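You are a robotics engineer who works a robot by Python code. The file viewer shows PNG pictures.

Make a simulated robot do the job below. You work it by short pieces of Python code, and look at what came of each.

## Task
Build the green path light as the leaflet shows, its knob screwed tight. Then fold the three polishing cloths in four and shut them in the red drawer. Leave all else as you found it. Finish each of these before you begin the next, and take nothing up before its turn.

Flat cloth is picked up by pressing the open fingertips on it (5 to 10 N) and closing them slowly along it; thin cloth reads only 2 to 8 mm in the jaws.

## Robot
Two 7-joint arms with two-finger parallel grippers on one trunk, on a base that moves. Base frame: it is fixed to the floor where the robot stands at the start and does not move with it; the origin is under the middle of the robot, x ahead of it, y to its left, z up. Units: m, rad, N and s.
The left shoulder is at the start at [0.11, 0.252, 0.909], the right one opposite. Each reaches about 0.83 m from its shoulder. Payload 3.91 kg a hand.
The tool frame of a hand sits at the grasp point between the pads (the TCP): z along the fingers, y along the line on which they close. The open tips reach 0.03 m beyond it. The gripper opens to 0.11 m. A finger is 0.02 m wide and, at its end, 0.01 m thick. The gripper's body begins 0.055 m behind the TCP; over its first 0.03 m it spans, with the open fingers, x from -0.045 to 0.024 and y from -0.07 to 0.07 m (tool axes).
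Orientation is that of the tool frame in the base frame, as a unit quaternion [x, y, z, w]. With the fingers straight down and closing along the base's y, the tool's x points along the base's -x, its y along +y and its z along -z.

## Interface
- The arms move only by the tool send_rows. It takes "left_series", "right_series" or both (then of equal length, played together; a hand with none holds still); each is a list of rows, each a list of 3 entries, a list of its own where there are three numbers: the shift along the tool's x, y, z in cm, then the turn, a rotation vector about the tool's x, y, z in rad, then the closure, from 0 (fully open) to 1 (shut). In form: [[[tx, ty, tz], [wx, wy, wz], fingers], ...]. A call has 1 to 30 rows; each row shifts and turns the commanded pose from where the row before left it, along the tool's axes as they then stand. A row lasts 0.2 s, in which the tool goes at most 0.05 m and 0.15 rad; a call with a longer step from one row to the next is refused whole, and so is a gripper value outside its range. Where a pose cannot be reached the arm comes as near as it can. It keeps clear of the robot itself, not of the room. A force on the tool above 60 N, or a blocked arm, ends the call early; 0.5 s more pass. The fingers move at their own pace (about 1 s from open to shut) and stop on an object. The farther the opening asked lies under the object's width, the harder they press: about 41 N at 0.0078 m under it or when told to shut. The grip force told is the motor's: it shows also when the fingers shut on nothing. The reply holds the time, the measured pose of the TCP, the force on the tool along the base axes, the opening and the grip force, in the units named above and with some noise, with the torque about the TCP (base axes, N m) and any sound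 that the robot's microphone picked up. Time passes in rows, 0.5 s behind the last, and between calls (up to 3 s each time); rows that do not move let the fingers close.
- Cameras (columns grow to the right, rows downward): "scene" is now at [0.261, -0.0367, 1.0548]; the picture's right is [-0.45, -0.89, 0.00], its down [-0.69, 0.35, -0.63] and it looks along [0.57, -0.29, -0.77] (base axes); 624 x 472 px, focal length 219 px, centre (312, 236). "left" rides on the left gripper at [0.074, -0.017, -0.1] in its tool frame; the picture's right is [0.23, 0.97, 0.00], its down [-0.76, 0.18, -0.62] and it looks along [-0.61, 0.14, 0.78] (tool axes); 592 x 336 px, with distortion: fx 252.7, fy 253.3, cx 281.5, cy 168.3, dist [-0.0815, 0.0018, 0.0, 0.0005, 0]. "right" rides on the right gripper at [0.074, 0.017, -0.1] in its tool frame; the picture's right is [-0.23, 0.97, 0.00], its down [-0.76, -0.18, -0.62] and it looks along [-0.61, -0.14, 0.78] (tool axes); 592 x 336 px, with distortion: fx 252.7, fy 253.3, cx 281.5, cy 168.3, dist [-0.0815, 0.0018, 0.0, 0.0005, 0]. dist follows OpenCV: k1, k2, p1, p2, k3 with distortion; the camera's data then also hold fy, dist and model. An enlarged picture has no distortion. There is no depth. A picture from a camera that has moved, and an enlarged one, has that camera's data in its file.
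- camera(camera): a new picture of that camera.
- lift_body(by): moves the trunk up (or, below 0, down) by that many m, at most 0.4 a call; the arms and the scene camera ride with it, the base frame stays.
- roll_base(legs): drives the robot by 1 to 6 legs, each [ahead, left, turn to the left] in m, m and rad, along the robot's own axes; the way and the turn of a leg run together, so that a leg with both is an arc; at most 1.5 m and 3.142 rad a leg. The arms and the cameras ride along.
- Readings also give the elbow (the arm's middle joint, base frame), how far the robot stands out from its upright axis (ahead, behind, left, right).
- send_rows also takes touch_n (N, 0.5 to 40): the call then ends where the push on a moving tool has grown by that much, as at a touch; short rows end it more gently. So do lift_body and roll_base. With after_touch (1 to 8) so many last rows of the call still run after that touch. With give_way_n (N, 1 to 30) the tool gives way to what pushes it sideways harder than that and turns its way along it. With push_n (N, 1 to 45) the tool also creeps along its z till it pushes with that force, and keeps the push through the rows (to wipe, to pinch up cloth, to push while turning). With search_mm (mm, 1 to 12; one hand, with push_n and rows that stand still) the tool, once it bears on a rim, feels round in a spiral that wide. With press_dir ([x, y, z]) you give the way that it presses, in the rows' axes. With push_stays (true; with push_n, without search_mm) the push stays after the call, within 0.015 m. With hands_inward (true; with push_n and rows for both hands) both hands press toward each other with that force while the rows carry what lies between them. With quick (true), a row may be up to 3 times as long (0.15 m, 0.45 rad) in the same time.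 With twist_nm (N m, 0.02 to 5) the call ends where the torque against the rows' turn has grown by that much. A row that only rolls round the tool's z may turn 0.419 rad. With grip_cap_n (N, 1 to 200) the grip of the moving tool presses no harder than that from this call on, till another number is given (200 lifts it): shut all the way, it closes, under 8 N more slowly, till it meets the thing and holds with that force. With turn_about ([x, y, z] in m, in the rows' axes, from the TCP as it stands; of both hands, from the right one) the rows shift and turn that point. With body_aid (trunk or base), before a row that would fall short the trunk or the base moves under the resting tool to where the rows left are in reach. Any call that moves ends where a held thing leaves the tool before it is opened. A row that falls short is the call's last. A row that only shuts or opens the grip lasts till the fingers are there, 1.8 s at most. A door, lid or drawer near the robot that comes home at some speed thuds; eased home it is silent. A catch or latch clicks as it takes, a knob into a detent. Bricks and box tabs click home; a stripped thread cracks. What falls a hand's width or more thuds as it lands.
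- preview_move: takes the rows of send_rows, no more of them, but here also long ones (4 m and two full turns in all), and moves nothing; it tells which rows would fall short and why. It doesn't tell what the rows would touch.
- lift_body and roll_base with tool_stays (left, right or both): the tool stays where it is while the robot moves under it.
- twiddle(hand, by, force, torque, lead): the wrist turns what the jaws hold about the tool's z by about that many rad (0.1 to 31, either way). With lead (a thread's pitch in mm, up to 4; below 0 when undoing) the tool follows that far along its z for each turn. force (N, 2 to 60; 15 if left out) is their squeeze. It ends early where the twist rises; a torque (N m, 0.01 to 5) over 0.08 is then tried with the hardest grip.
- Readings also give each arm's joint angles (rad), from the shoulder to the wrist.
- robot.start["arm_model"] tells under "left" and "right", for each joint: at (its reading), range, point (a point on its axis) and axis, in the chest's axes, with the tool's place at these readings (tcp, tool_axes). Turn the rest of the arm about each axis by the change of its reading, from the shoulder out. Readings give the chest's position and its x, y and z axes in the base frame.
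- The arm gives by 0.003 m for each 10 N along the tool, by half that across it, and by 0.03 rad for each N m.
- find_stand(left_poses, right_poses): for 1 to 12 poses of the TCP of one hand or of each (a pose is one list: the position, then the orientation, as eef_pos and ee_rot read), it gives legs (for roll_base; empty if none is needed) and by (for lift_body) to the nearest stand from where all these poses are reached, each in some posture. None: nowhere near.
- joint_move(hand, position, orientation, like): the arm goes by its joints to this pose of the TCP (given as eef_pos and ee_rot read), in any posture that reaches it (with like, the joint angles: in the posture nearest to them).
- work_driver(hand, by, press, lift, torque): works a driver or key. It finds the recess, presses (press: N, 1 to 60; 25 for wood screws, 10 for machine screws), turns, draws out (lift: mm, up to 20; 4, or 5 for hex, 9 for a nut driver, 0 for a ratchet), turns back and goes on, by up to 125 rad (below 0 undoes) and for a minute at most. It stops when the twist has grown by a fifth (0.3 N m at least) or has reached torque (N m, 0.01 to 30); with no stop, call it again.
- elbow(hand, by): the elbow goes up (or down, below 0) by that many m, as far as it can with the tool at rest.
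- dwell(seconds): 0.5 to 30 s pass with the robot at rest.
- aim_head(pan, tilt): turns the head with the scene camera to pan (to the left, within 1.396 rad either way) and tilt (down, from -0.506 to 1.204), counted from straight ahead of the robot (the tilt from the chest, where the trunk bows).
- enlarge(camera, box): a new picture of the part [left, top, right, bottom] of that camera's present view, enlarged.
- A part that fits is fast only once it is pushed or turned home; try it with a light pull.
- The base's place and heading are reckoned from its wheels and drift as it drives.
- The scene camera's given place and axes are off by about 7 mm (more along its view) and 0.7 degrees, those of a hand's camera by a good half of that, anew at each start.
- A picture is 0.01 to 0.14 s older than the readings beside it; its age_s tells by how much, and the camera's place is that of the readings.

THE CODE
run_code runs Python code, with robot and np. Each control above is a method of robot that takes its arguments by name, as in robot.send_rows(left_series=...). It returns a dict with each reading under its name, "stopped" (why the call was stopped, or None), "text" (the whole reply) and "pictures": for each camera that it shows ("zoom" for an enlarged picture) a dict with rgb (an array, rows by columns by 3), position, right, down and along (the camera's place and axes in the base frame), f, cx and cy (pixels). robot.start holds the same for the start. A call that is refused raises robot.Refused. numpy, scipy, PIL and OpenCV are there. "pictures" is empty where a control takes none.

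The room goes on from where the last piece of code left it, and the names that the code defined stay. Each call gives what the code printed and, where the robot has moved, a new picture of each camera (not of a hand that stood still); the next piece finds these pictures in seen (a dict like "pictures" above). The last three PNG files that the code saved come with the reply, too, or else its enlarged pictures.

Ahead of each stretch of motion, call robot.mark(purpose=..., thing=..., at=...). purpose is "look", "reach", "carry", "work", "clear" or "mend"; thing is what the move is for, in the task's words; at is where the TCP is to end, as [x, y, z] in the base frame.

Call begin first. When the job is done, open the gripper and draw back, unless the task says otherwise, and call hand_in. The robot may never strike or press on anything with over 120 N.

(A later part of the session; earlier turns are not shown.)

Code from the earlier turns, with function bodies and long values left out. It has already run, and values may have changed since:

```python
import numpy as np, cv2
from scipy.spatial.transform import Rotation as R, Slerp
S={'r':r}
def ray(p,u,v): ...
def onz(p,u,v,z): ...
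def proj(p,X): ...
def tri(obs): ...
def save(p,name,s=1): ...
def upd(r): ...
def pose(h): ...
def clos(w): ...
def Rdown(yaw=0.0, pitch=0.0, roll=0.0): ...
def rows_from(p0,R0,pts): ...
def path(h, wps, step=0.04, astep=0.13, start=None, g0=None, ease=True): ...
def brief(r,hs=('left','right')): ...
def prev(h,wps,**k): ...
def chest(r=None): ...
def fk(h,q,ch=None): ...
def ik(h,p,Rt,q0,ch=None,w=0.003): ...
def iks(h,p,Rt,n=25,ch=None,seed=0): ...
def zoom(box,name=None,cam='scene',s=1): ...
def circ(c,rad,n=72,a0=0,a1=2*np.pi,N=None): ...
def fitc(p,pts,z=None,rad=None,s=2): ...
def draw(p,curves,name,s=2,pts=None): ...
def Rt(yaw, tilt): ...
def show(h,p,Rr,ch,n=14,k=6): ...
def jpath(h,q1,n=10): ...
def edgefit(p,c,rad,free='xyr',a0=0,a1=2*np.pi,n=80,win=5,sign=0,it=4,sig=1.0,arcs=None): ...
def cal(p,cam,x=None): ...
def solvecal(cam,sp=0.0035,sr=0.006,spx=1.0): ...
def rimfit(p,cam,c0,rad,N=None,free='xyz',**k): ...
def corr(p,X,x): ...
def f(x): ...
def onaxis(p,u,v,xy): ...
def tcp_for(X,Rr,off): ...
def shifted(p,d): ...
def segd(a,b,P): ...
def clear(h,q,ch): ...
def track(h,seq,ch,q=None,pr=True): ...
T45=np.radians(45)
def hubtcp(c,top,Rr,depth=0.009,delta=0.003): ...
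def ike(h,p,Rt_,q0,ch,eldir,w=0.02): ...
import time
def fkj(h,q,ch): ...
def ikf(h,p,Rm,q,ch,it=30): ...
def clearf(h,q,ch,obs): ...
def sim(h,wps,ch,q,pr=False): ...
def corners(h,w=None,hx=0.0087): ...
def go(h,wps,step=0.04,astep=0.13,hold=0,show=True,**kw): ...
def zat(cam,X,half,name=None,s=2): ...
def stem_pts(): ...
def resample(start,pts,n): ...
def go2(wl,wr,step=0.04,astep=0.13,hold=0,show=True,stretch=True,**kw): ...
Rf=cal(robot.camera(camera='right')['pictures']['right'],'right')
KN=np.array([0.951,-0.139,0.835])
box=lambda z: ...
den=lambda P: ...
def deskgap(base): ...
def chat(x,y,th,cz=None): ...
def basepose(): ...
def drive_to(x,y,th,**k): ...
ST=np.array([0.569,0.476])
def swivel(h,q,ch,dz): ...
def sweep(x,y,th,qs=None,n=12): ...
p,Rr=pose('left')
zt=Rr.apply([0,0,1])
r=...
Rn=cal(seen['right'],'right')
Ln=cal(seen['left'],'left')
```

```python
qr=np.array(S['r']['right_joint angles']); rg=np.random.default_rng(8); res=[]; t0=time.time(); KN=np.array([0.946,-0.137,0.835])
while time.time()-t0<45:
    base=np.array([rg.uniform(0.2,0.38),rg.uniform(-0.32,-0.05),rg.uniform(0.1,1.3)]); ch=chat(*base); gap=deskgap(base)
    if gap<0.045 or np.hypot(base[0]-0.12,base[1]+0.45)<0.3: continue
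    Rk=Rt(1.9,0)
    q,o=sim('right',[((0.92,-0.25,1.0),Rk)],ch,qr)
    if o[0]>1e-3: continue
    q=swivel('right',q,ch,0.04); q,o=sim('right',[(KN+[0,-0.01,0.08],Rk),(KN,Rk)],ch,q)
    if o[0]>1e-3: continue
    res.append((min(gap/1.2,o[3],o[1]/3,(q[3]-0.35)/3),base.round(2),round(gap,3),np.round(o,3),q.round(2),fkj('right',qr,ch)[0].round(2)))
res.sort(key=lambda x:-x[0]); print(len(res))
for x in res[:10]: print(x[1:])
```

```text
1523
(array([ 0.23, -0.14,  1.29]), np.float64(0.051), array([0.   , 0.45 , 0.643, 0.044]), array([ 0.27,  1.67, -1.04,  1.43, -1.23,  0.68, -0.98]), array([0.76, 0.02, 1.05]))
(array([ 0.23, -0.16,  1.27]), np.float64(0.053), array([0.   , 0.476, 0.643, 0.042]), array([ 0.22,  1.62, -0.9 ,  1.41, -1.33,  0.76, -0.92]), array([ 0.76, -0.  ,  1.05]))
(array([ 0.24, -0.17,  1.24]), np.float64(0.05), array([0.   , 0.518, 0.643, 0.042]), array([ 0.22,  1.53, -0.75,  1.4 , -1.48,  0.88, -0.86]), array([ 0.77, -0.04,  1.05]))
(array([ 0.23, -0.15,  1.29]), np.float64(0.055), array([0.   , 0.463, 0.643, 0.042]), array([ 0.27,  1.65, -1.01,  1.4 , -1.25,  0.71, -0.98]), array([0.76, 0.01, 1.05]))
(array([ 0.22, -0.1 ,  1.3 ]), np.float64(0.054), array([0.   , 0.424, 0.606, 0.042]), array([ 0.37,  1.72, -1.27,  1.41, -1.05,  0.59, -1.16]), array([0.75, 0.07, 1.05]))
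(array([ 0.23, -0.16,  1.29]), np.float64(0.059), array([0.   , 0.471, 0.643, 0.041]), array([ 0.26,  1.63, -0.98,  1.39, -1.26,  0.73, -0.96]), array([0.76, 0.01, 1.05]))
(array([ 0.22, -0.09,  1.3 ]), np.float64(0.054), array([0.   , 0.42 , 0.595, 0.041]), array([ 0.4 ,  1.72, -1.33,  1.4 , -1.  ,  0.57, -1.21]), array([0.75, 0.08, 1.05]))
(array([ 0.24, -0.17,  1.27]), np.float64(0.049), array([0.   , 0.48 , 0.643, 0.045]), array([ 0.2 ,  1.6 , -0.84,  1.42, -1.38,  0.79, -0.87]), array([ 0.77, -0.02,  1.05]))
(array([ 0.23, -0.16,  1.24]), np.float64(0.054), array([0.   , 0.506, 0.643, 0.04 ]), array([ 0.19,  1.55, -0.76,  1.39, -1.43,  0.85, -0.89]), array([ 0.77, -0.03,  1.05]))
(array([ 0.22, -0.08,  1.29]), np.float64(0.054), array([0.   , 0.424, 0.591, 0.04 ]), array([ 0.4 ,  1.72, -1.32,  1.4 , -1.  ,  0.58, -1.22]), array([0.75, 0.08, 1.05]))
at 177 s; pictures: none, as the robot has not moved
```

```python
Rk=Rt(1.9,0); hov=np.array([0.86,-0.32,1.02]); q0,o=sim('right',[(hov,Rk)],chest(),qr); print(np.round(o,3),q0.round(2))
b0=basepose(); res=[]
for bx in (0.23,0.25,0.27,0.29):
  for by in (-0.22,-0.19,-0.16):
    for th in (0.7,0.85,1.0,1.1):
        base=np.array([bx,by,th]); gap=deskgap(base)
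        if gap<0.04 or np.hypot(bx-0.12,by+0.45)<0.285: continue
        q=q0
        for t in np.linspace(0,1,6)[1:]: q,e,mg=ikf('right',hov,Rk.as_matrix(),q,chat(*(b0+(base-b0)*t)))
        ch=chat(*base)
        for dz in (0.0,0.04):
            q1,o=sim('right',[((0.93,-0.2,0.97),Rk)],ch,q); q1=swivel('right',q1,ch,dz) if dz else q1
            q2,o=sim('right',[(KN+[0,-0.01,0.06],Rk),(KN,Rk)],ch,q1)
            if o[0]<1e-3: res.append((round(min(o[3],gap),3),base,dz,round(gap,3),np.round(o,3),q2.round(2)))
res.sort(key=lambda x:-x[0])
for x in res[:12]: print(x)
```

```text
[0.    0.241 0.791 0.123] [ 1.12  1.04 -0.72  1.31 -1.94  1.77 -1.13]
(np.float64(0.044), array([ 0.25, -0.16,  1.  ]), 0.04, np.float64(0.045), array([0.   , 0.004, 0.643, 0.044]), array([-1.15,  2.3 ,  0.06,  1.29, -0.52,  0.52, -1.25]))
(np.float64(0.042), array([ 0.23, -0.16,  1.1 ]), 0.04, np.float64(0.06), array([0.   , 0.049, 0.642, 0.042]), array([-1.1 ,  2.2 , -0.05,  1.28, -0.4 ,  0.51, -1.38]))
(np.float64(0.042), array([ 0.25, -0.19,  1.  ]), 0.04, np.float64(0.049), array([0.   , 0.268, 0.643, 0.042]), array([ 1.68,  1.1 , -2.29,  1.23, -1.29,  0.85, -0.86]))
(np.float64(0.039), array([ 0.25, -0.19,  1.1 ]), 0.0, np.float64(0.043), array([0.   , 0.726, 0.643, 0.039]), array([ 0.48,  1.22, -0.61,  1.33, -1.85,  1.24, -0.83]))
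(np.float64(0.035), array([ 0.25, -0.19,  1.1 ]), 0.04, np.float64(0.043), array([0.   , 0.598, 0.643, 0.035]), array([ 0.34,  1.11, -0.33,  1.33, -1.99,  1.35, -0.88]))
(np.float64(0.035), array([ 0.27, -0.19,  0.85]), 0.04, np.float64(0.041), array([0.   , 0.51 , 0.643, 0.035]), array([ 0.98,  0.9 , -1.01,  1.16, -1.96,  1.34, -0.88]))
(np.float64(0.033), array([ 0.23, -0.16,  1.  ]), 0.04, np.float64(0.065), array([0.   , 0.053, 0.643, 0.033]), array([ 1.76,  1.09, -2.47,  1.18, -1.13,  0.79, -1.01]))
(np.float64(0.032), array([ 0.25, -0.19,  1.  ]), 0.0, np.float64(0.049), array([0.   , 0.528, 0.643, 0.032]), array([ 0.64,  1.02, -0.58,  1.23, -2.02,  1.38, -0.91]))
(np.float64(0.031), array([ 0.29, -0.22,  0.7 ]), 0.04, np.float64(0.04), array([0.   , 0.469, 0.643, 0.031]), array([ 1.17,  0.6 , -1.17,  0.95, -1.98,  1.35, -0.91]))
(np.float64(0.03), array([ 0.25, -0.16,  1.  ]), 0.0, np.float64(0.045), array([0.   , 0.599, 0.643, 0.03 ]), array([ 0.57,  1.1 , -0.58,  1.29, -1.95,  1.33, -0.91]))
(np.float64(0.03), array([ 0.27, -0.19,  0.85]), 0.0, np.float64(0.041), array([0.   , 0.364, 0.643, 0.03 ]), array([ 0.83,  0.81, -0.68,  1.16, -2.15,  1.46, -0.94]))
(np.float64(0.028), array([ 0.23, -0.16,  1.1 ]), 0.0, np.float64(0.06), array([0.   , 0.798, 0.643, 0.028]), array([ 0.46,  1.27, -0.65,  1.28, -1.76,  1.18, -0.92]))
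at 177 s; pictures: none, as the robot has not moved
```

```python
robot.mark(purpose="reach", thing="brass knob", at=KN.tolist())
r=go('right',[(hov,Rk,clos(0.06))],step=0.04)
r=drive_to(0.25,-0.19,1.0,tool_stays='right'); print(r['right_joint angles'])
if not r['stopped']:
    q,o=sim('right',[((0.935,-0.19,0.97),Rk)],chest(),r['right_joint angles']); print(np.round(o,3),q.round(2))
    q2,o=sim('right',[(KN+[0,-0.01,0.06],Rk),(KN,Rk)],chest(),q); print(np.round(o,3),q2.round(2))
```

```text
right p [ 0.8592 -0.3187  1.0198] z [-0.006 -0.001 -1.   ] y [ 0.947  0.322 -0.006] F [0.1, -0.3, -0.1] T [0.05, 0.0, 0.0] w 0.0597 gf 0.2 el [0.6229, -0.5111, 1.163]
  >> right joints allow a turn about the tool's z of: [4.189, -1.92]
  >> stops so far: 1
left p [0.0134 0.4074 1.1006] z [ 0.605  0.371 -0.704] y [ 0.52  -0.854 -0.002] F [-0.4, -0.2, -0.1] T [0.02, -0.05, -0.01] w 0.0753 gf 0.1 el [-0.2571, 0.085, 1.3222]
right p [ 0.859  -0.3215  1.0196] z [-0.003  0.002 -1.   ] y [ 0.946  0.325 -0.002] F [0.2, -0.2, 0.1] T [0.03, 0.04, 0.0] w 0.0597 gf 0.0 el [0.695, -0.532, 1.3651]
  >> stops so far: 1
base [0.249, -0.1934, 0.997] [ 0.2489 -0.1898  0.996 ] [0.42, 0.28, 0.66, 0.65]
[0.747, 2.04, -1.075, 2.009, -1.358, 1.021, -0.887]
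[0.    0.573 0.695 0.066] [ 0.73  1.43 -0.7   1.58 -1.7   1.43 -0.8 ]
[0.    0.581 0.643 0.033] [ 0.75  1.07 -0.78  1.22 -1.92  1.31 -0.88]
at 182 s; pictures: scene, right, left
```

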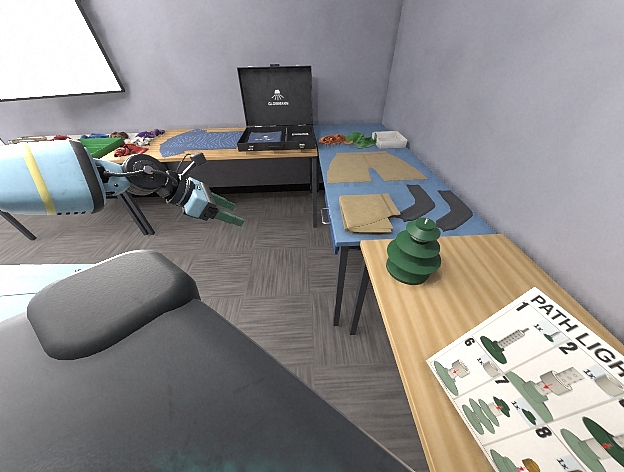

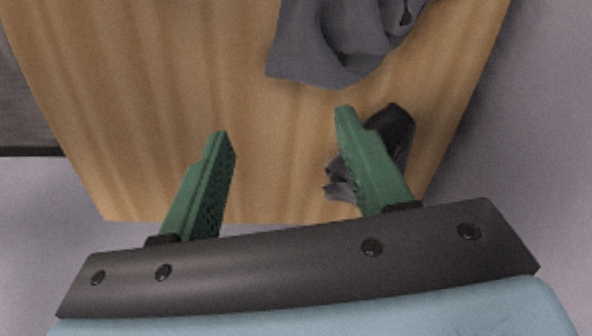

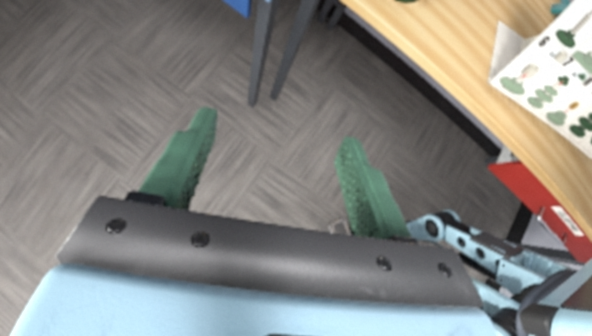

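```python
P40=cal(seen['scene'],'scene')
zoom([140,100,260,175],'a.png','scene',2);zoom([225,100,325,165],'b.png','scene',2);zoom([20,110,170,180],'c.png','scene',2)
```

```text
at 182 s; pictures: a.png, b.png, c.png
```

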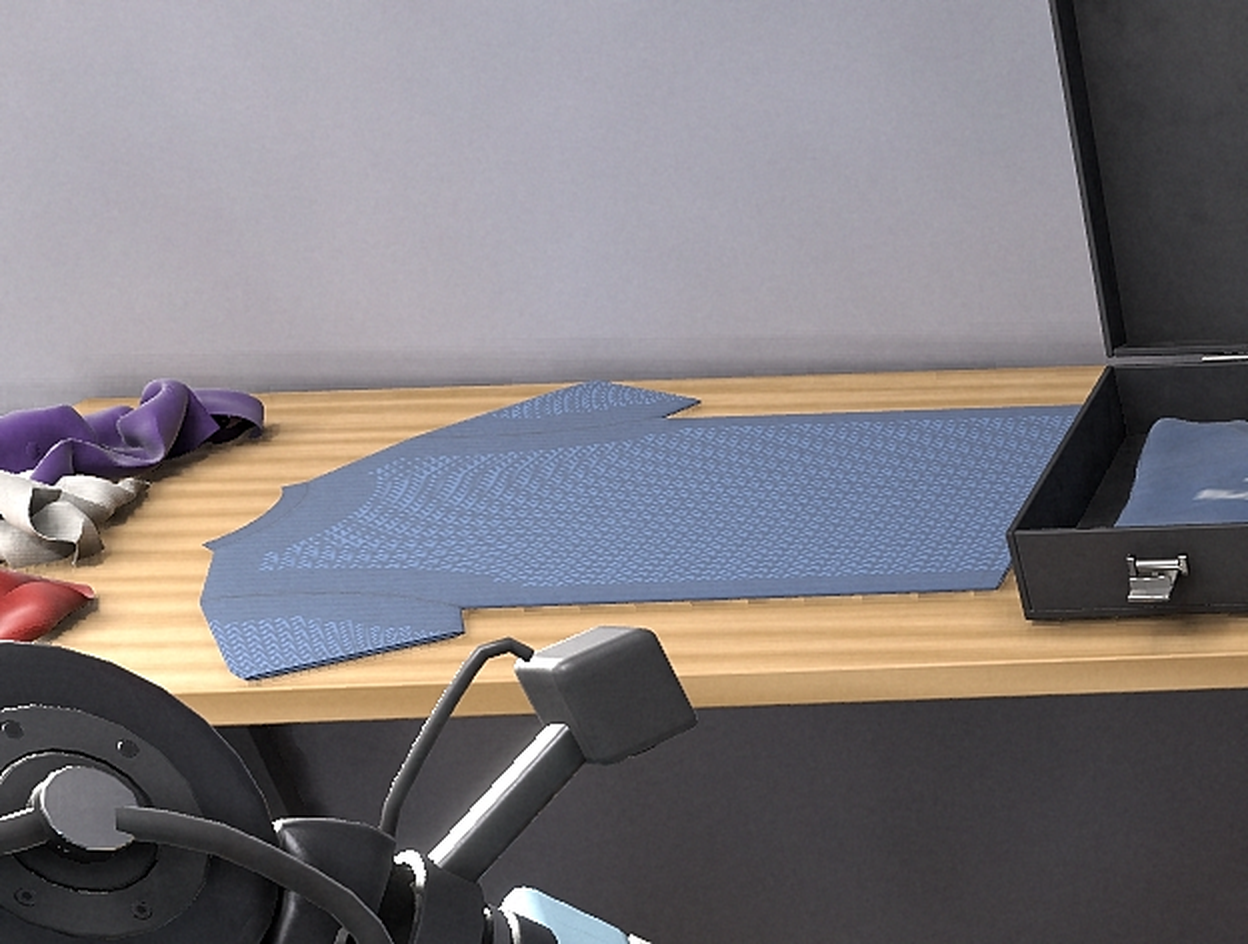

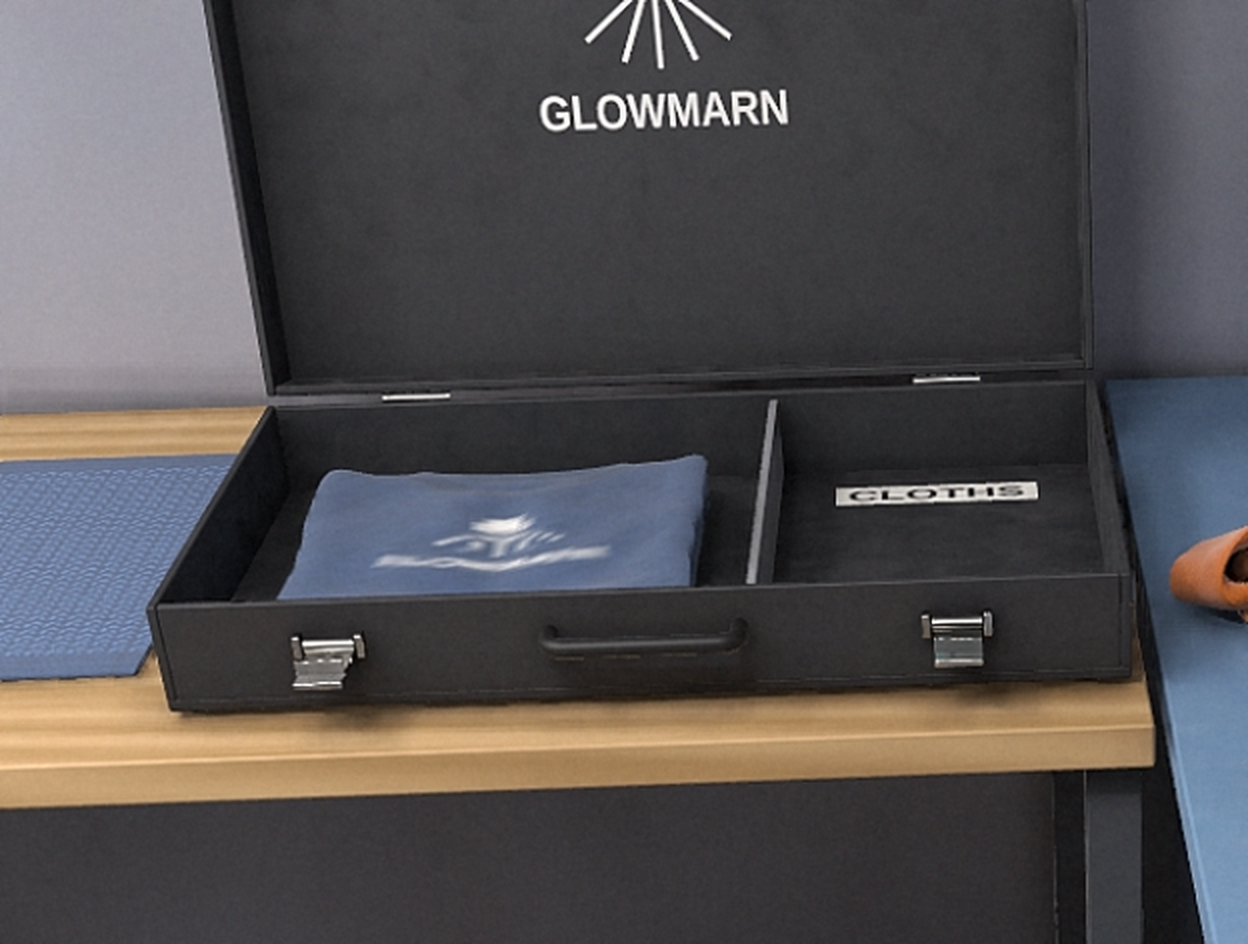

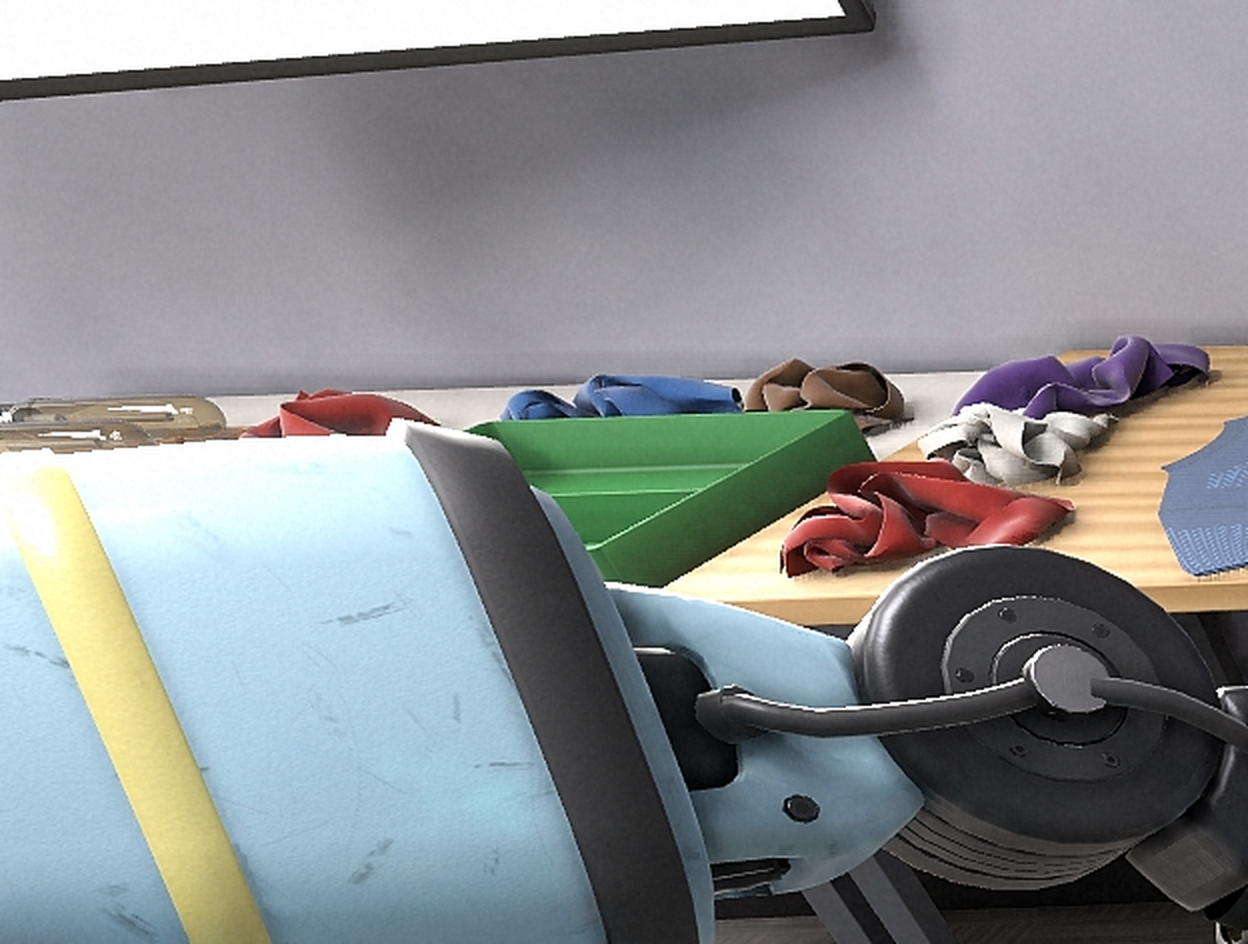

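```python
robot.mark(purpose="look", thing="polishing cloths", at=pose('right')[0].tolist())
r=upd(robot.aim_head(pan=1.39,tilt=0.3)); P41=cal(robot.camera(camera='scene')['pictures']['scene'],'scene'); save(P41,'a.png',2)
```

```text
at 183 s; pictures: scene, a.png
```

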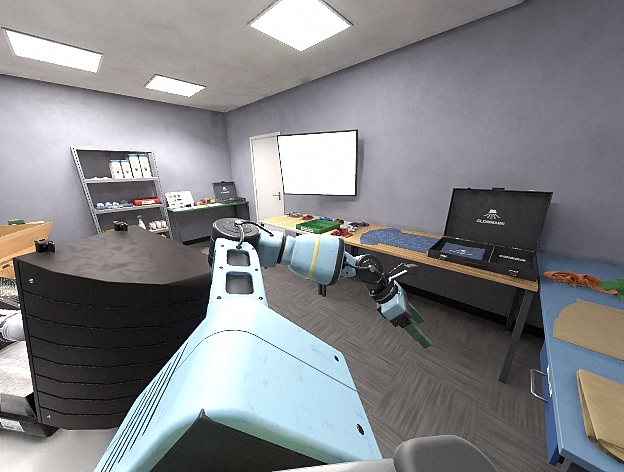

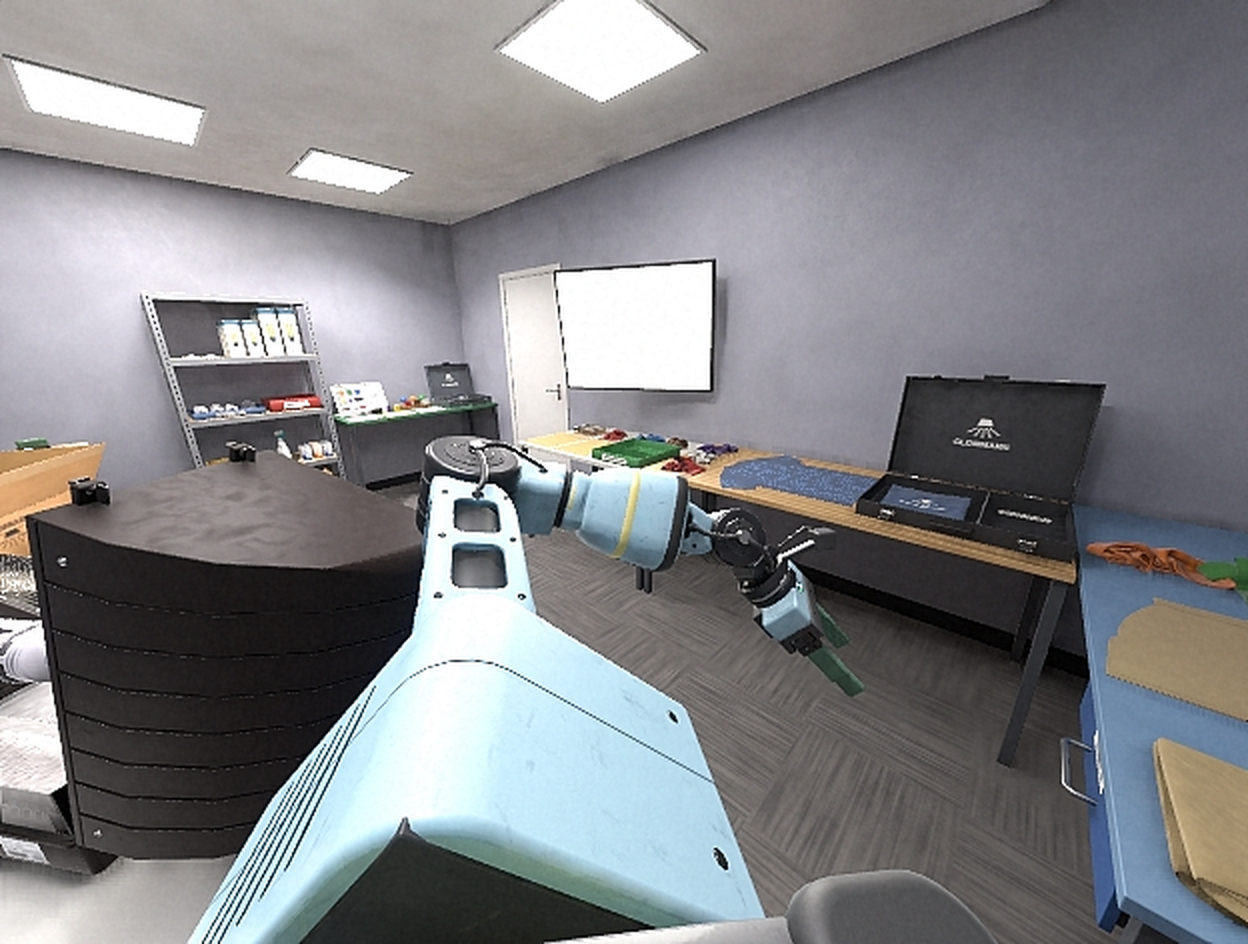

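```python
ZY=cal(zoom([250,200,340,250],'a.png','scene',2),'scene');zoom([160,170,260,225],'b.png','scene',2);zoom([60,135,180,245],'c.png','scene',2)
print(onz(P41,285,222,0.78),onz(P41,318,228,0.8),onz(P41,15,430,0.75),onz(P41,110,440,0.75))
```

```text
[-2.1878  1.5693  0.78  ] [-1.6042  1.6221  0.8   ] [-0.7307 -0.4319  0.75  ] [-0.5106 -0.2287  0.75  ]
at 183 s; pictures: a.png, b.png, c.png
```

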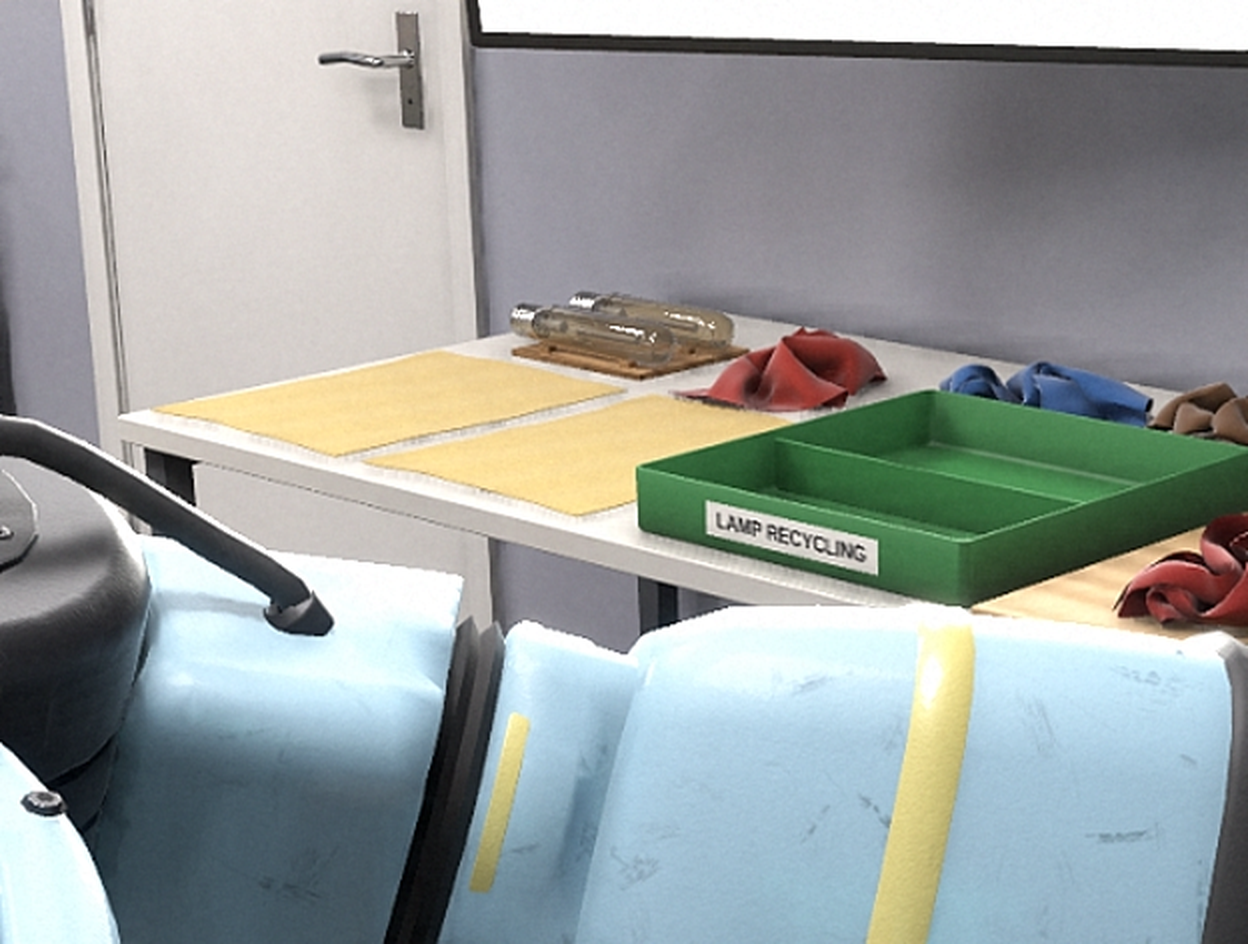

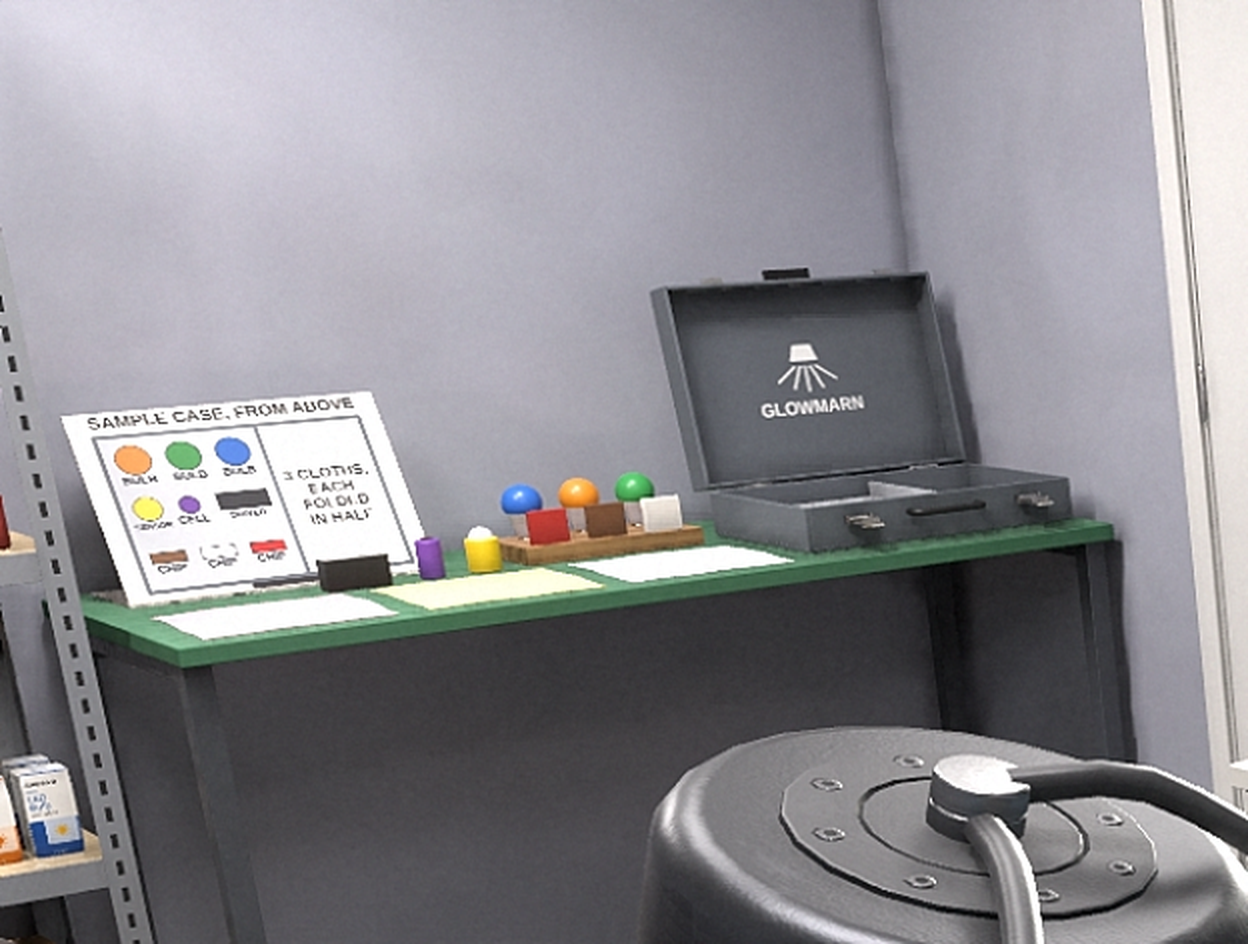

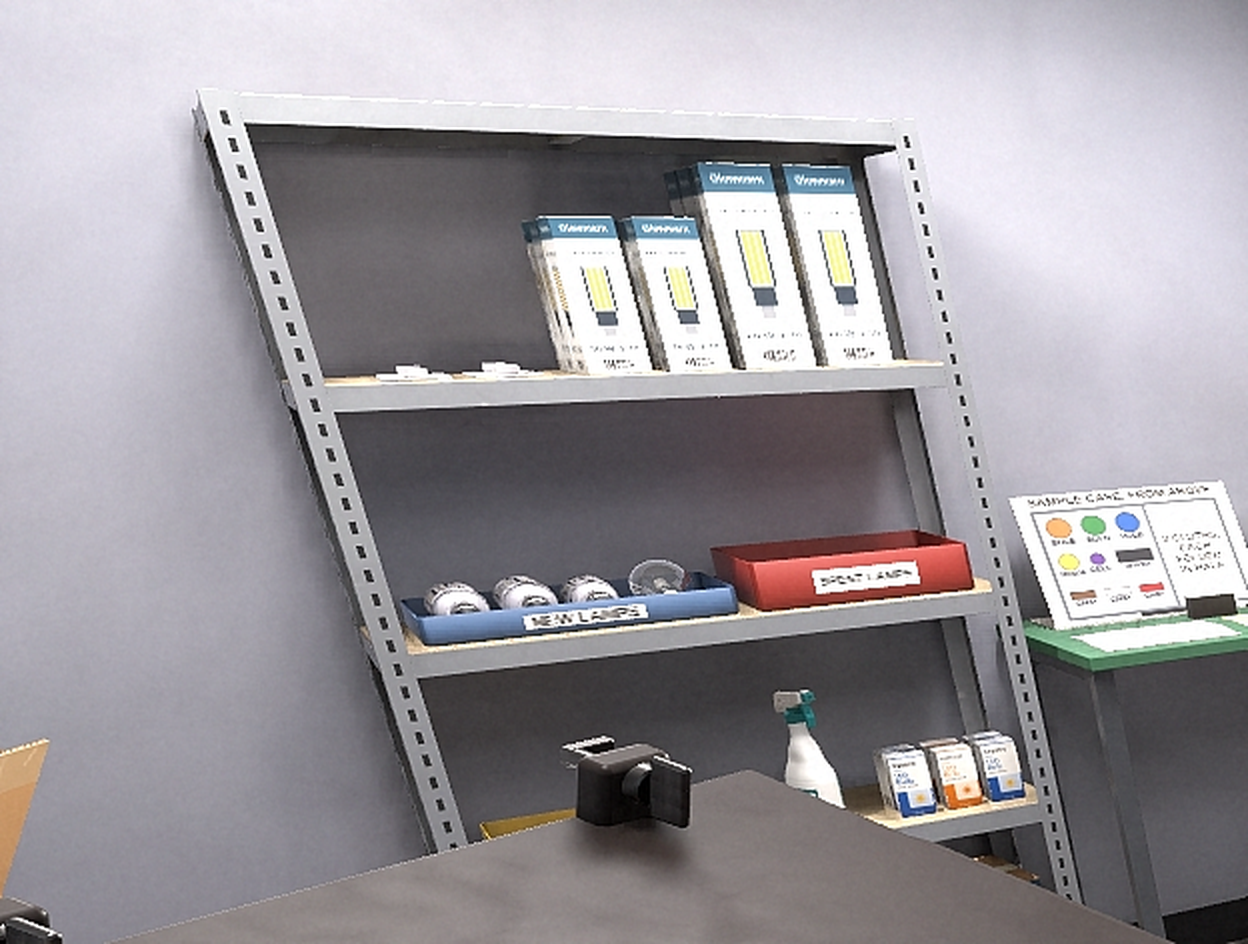

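```python
robot.mark(purpose="reach", thing="brass knob", at=KN.tolist())
r=upd(robot.aim_head(pan=-0.9,tilt=0.65))
r=go('right',[((0.94,-0.165,0.94),Rk,clos(0.05))],step=0.035,hold=1); print(r['right_joint angles'],clearf('right',np.array(r['right_joint angles']),chest(),stem_pts()))
B42=zat('right',[0.948,-0.137,0.815],70,'a.png')
```

```text
right p [ 0.9393 -0.165   0.9401] z [-0.     0.003 -1.   ] y [0.946 0.323 0.   ] F [0.2, -0.2, 0.0] T [0.04, 0.02, 0.01] w 0.0516 gf 0.1 el [0.7751, -0.422, 1.177]
  >> right joints allow a turn about the tool's z of: [3.84, -2.094]
  >> stops so far: 1
[0.78, 1.311, -0.745, 1.496, -1.775, 1.436, -0.803] (np.float64(0.6713218586202401), np.float64(0.07021011420304668))
at 188 s; pictures: scene, right, a.png
```

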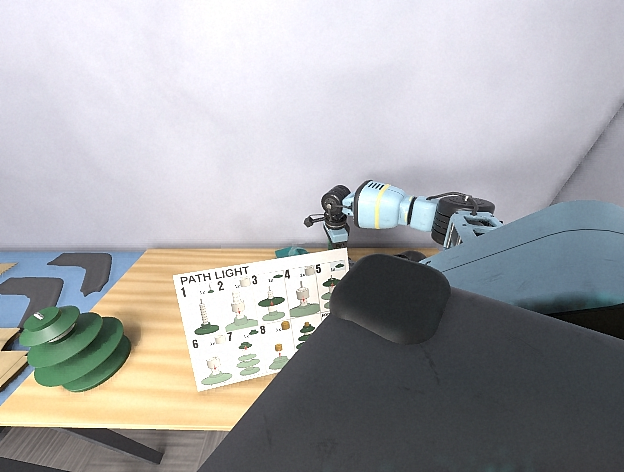

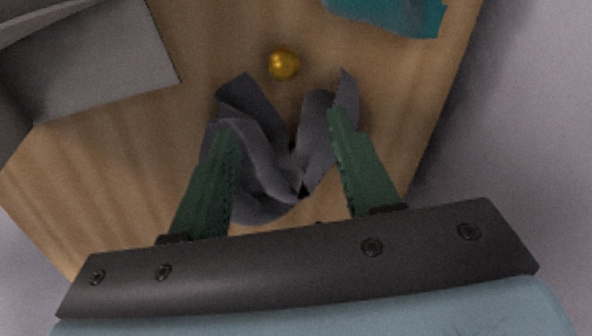

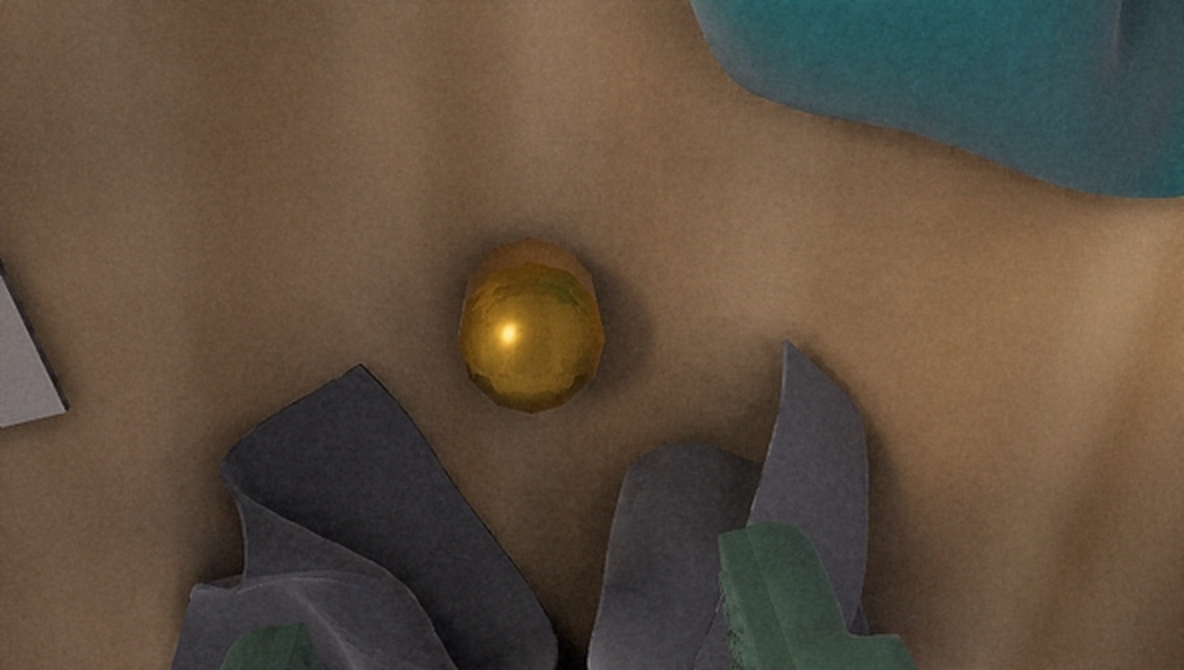

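```python
for z in (0.82,0.824): print(fitc(B42,[(459,338),(468,376),(495,403),(532,413),(568,402),(594,375),(604,338),(594,300),(570,273),(533,262)],z))
print(fitc(B42,[(470,275),(495,249),(530,238),(563,248),(589,272)],0.80))
kn=fitc(B42,[(459,338),(468,376),(495,403),(532,413),(568,402),(594,375),(604,338),(594,300),(570,273),(533,262)],0.822)[0]
for uv in [(360,365),(440,465),(630,462),(690,443),(788,341)]:
    d=onz(B42,uv[0]/2,uv[1]/2,0.812)-kn; print(d.round(3),round(np.hypot(*d[:2]),3),round(np.degrees(np.arctan2(d[1],d[0]))))
for uv in [(459,338),(532,413),(604,338)]:
    d=onz(B42,uv[0]/2-.25,uv[1]/2-.25,0.822)-kn; print('vertex',round(np.degrees(np.arctan2(d[1],d[0])),1))
for yw in (1.9,1.7,1.55):
    q,o=sim('right',[([*kn[:2],0.9],Rt(yw,0)),([*kn[:2],0.836],Rt(yw,0))],chest(),S['r']['right_joint angles']); print(yw,np.degrees(yw)-90,np.round(o,3),q.round(2))
```

```text
(array([ 0.9394, -0.1552,  0.82  ]), np.float64(0.013464767558566305), np.float64(5.3629555091592765e-05))
(array([ 0.9393, -0.154 ,  0.824 ]), np.float64(0.01321279570967578), np.float64(5.262596270916384e-05))
(array([ 0.9395, -0.1561,  0.8   ]), np.float64(0.013927751146450491), np.float64(8.196493735470998e-05))
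[-0.032 -0.011 -0.01 ] 0.034 -161
[-0.015 -0.03  -0.01 ] 0.033 -118
[ 0.023 -0.025 -0.01 ] 0.034 -47
[ 0.035 -0.02  -0.01 ] 0.04 -29
[ 0.05   0.002 -0.01 ] 0.05 2
vertex -176.0
vertex -83.0
vertex 7.9
1.9 18.861981074856402 [0.    0.622 0.654 0.041] [ 0.72  1.14 -0.81  1.29 -1.88  1.27 -0.86]
1.7 7.402825172239943 [0.    0.596 0.654 0.041] [ 0.71  1.14 -0.8   1.29 -1.88  1.28 -0.66]
1.55 -1.1915417547223939 [0.    0.587 0.654 0.041] [ 0.71  1.13 -0.8   1.29 -1.88  1.28 -0.51]
at 188 s; pictures: none, as the robot has not moved
```

```python
Rk=Rt(1.414,0)
robot.mark(purpose="reach", thing="brass knob", at=[*kn[:2],0.837])
r=go('right',[([*kn[:2],0.875],Rk,clos(0.04),0.02)],hold=1)
B43=zat('right',[*kn[:2],0.815],60,'a.png')
```

```text
right p [ 0.9399 -0.155   0.875 ] z [-0.004 -0.001 -1.   ] y [ 0.987 -0.162 -0.004] F [0.3, -0.3, 0.1] T [0.05, 0.03, 0.01] w 0.0396 gf 0.0 el [0.771, -0.4009, 1.1409]
  >> right joints allow a turn about the tool's z of: [3.316, -2.618]
  >> stops so far: 1
at 189 s; pictures: scene, right, a.png
```

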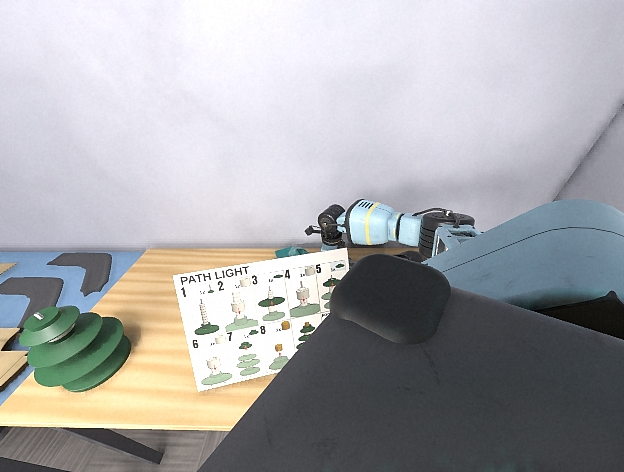

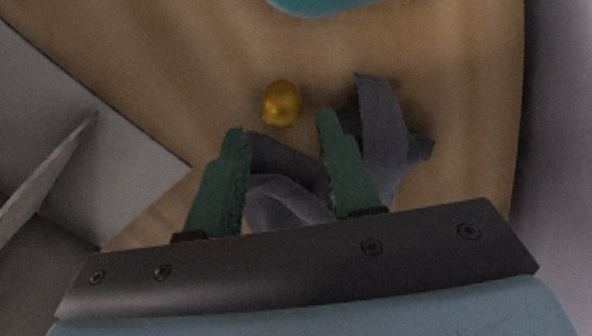

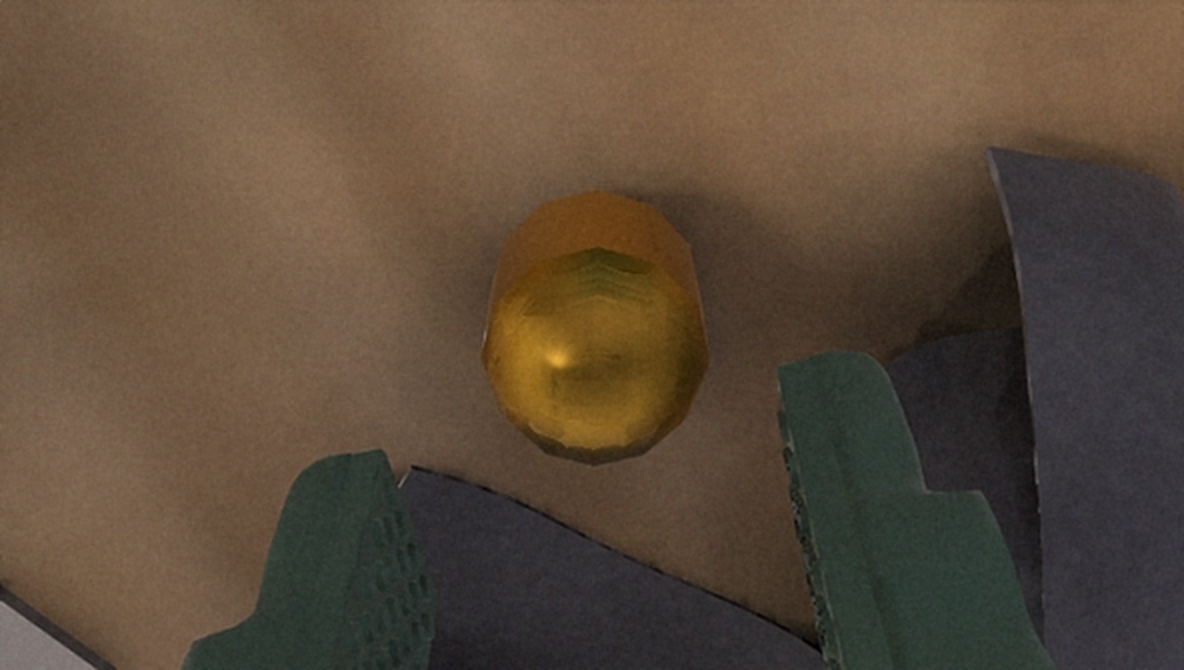

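```python
V=[(481,353),(496,407),(537,449),(594,465),(652,451),(694,412),(710,358),(598,247)]
for z in (0.818,0.821,0.824): print(fitc(B43,V,z),fitc(B42,[(459,338),(468,376),(495,403),(532,413),(568,402),(594,375),(604,338),(594,300),(570,273),(533,262)],z))
print('bottom',[fitc(B43,[(505,238),(545,203),(599,189),(652,205),(692,243)],z) for z in (0.80,)])
kn=fitc(B43,V,0.82)[0]
r=go('right',[([*kn[:2],0.8365],Rk,None,0.005)],touch_n=3)
B44=zat('right',[*kn[:2],0.815],60,'a.png')
```

```text
(array([ 0.9395, -0.155 ,  0.818 ]), np.float64(0.013871287886794672), np.float64(0.00019204904140811724)) (array([ 0.9395, -0.1557,  0.818 ]), np.float64(0.01359075348309181), np.float64(5.413135128283616e-05))
(array([ 0.94  , -0.1536,  0.821 ]), np.float64(0.013594174322325348), np.float64(0.00018821238291964827)) (array([ 0.9394, -0.1549,  0.821 ]), np.float64(0.013401774596345674), np.float64(5.337865699595317e-05))
(array([ 0.9406, -0.1522,  0.824 ]), np.float64(0.013317060757836282), np.float64(0.0001843757244311854)) (array([ 0.9393, -0.154 ,  0.824 ]), np.float64(0.01321279570967578), np.float64(5.262596270916384e-05))
bottom [(array([ 0.9396, -0.1548,  0.8   ]), np.float64(0.014073039122501482), np.float64(7.002878139834097e-05))]
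right p [ 0.9401 -0.1544  0.8361] z [ 0.003 -0.    -1.   ] y [ 0.988 -0.152  0.003] F [0.1, -0.3, 0.1] T [0.04, 0.02, 0.01] w 0.0396 gf 0.1 el [0.7668, -0.391, 1.123]
  >> right joints allow a turn about the tool's z of: [3.84, -2.618]
  >> stops so far: 1
at 191 s; pictures: scene, right, a.png
```

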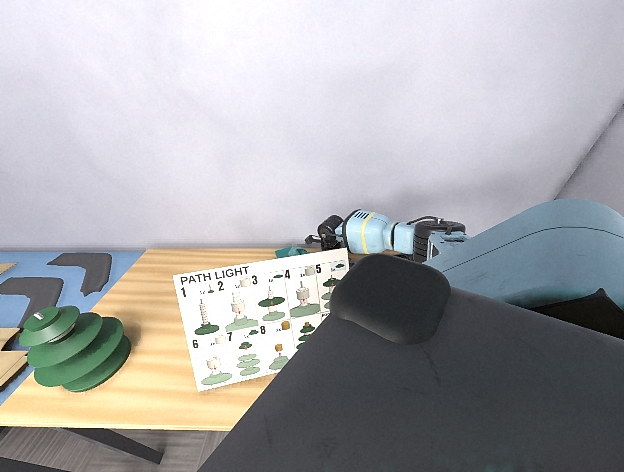

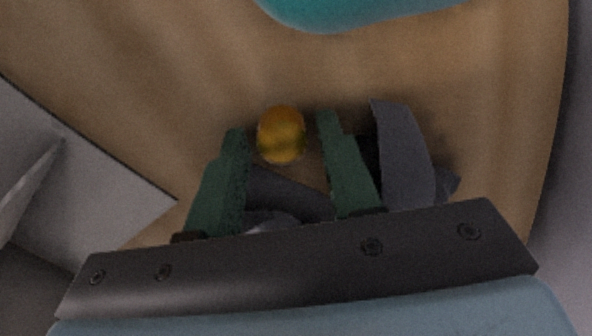

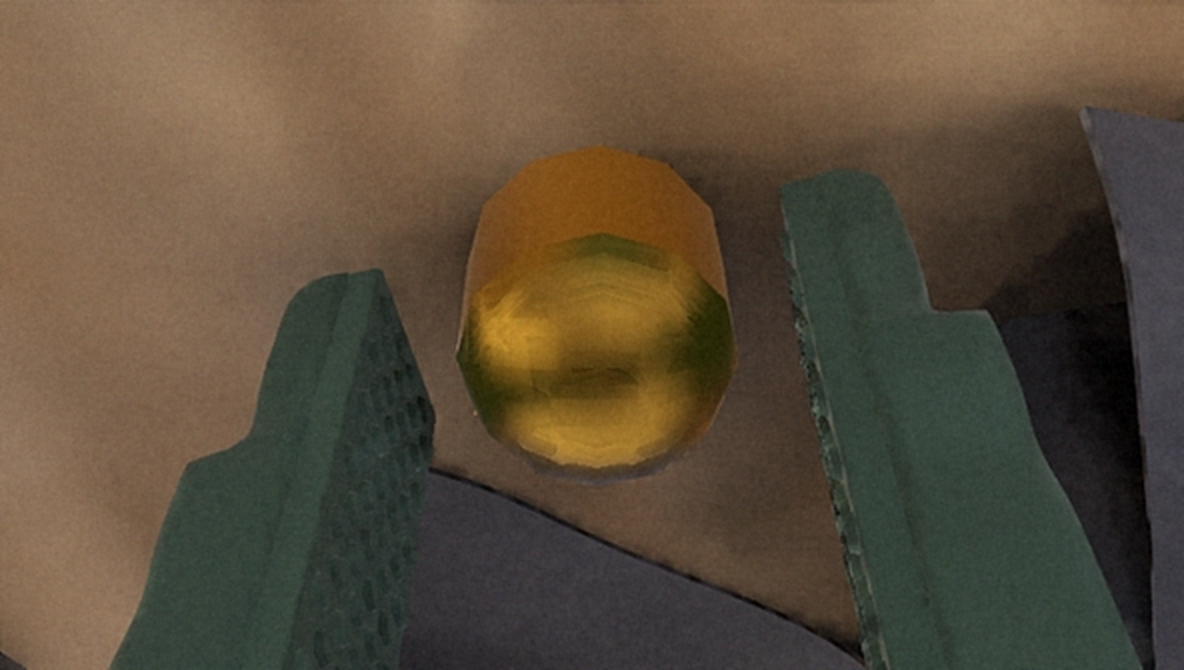

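```python
p,Rr=pose('right'); kb=fitc(B44,[(484,206),(536,164),(602,146),(667,166),(712,210)],0.80); print(kb,Rr.inv().apply(kb[0]-p))
r=go('right',[(None,None,1.0)],grip_cap_n=25,hold=1)
robot.mark(purpose="carry", thing="brass knob", at=[*ST,1.06])
p,Rr=pose('right'); print('bottom in tool',Rr.inv().apply(np.array([kb[0][0],kb[0][1],0.80])-p))
r=go('right',[(p+[0,0,0.05],Rk,None,0.018),((0.93,-0.19,0.97),Rk),((0.86,-0.32,1.09),Rt(1.5,0))],step=0.04,hold=1); print(r['right_joint angles'])
B45=zat('right',pose('right')[0]-[0,0,0.02],60,'a.png')
```

```text
(array([ 0.9399, -0.1541,  0.8   ]), np.float64(0.013655757258960852), np.float64(0.0001408386591748176)) [ 0.0002 -0.0003  0.0361]
right p [ 0.9401 -0.1544  0.8361] z [ 0.003 -0.    -1.   ] y [ 0.988 -0.152  0.003] F [0.3, -0.4, 0.2] T [0.08, 0.05, 0.02] w 0.0267 gf 23.4 el [0.7668, -0.391, 1.123]
  >> right joints allow a turn about the tool's z of: [3.84, -2.618]
  >> stops so far: 1
bottom in tool [ 0.0002 -0.0003  0.0361]
right p [ 0.8605 -0.3182  1.0903] z [-0.004 -0.001 -1.   ] y [ 0.998 -0.069 -0.004] F [0.2, -0.1, -1.2] T [0.04, 0.02, 0.0] w 0.0267 gf 24.0 el [0.6741, -0.544, 1.3799]
  >> right joints allow a turn about the tool's z of: [4.014, -2.443]
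  >> stops so far: 1
[0.829, 2.112, -0.955, 2.011, -1.26, 1.211, -0.522]
at 195 s; pictures: scene, right, a.png
```

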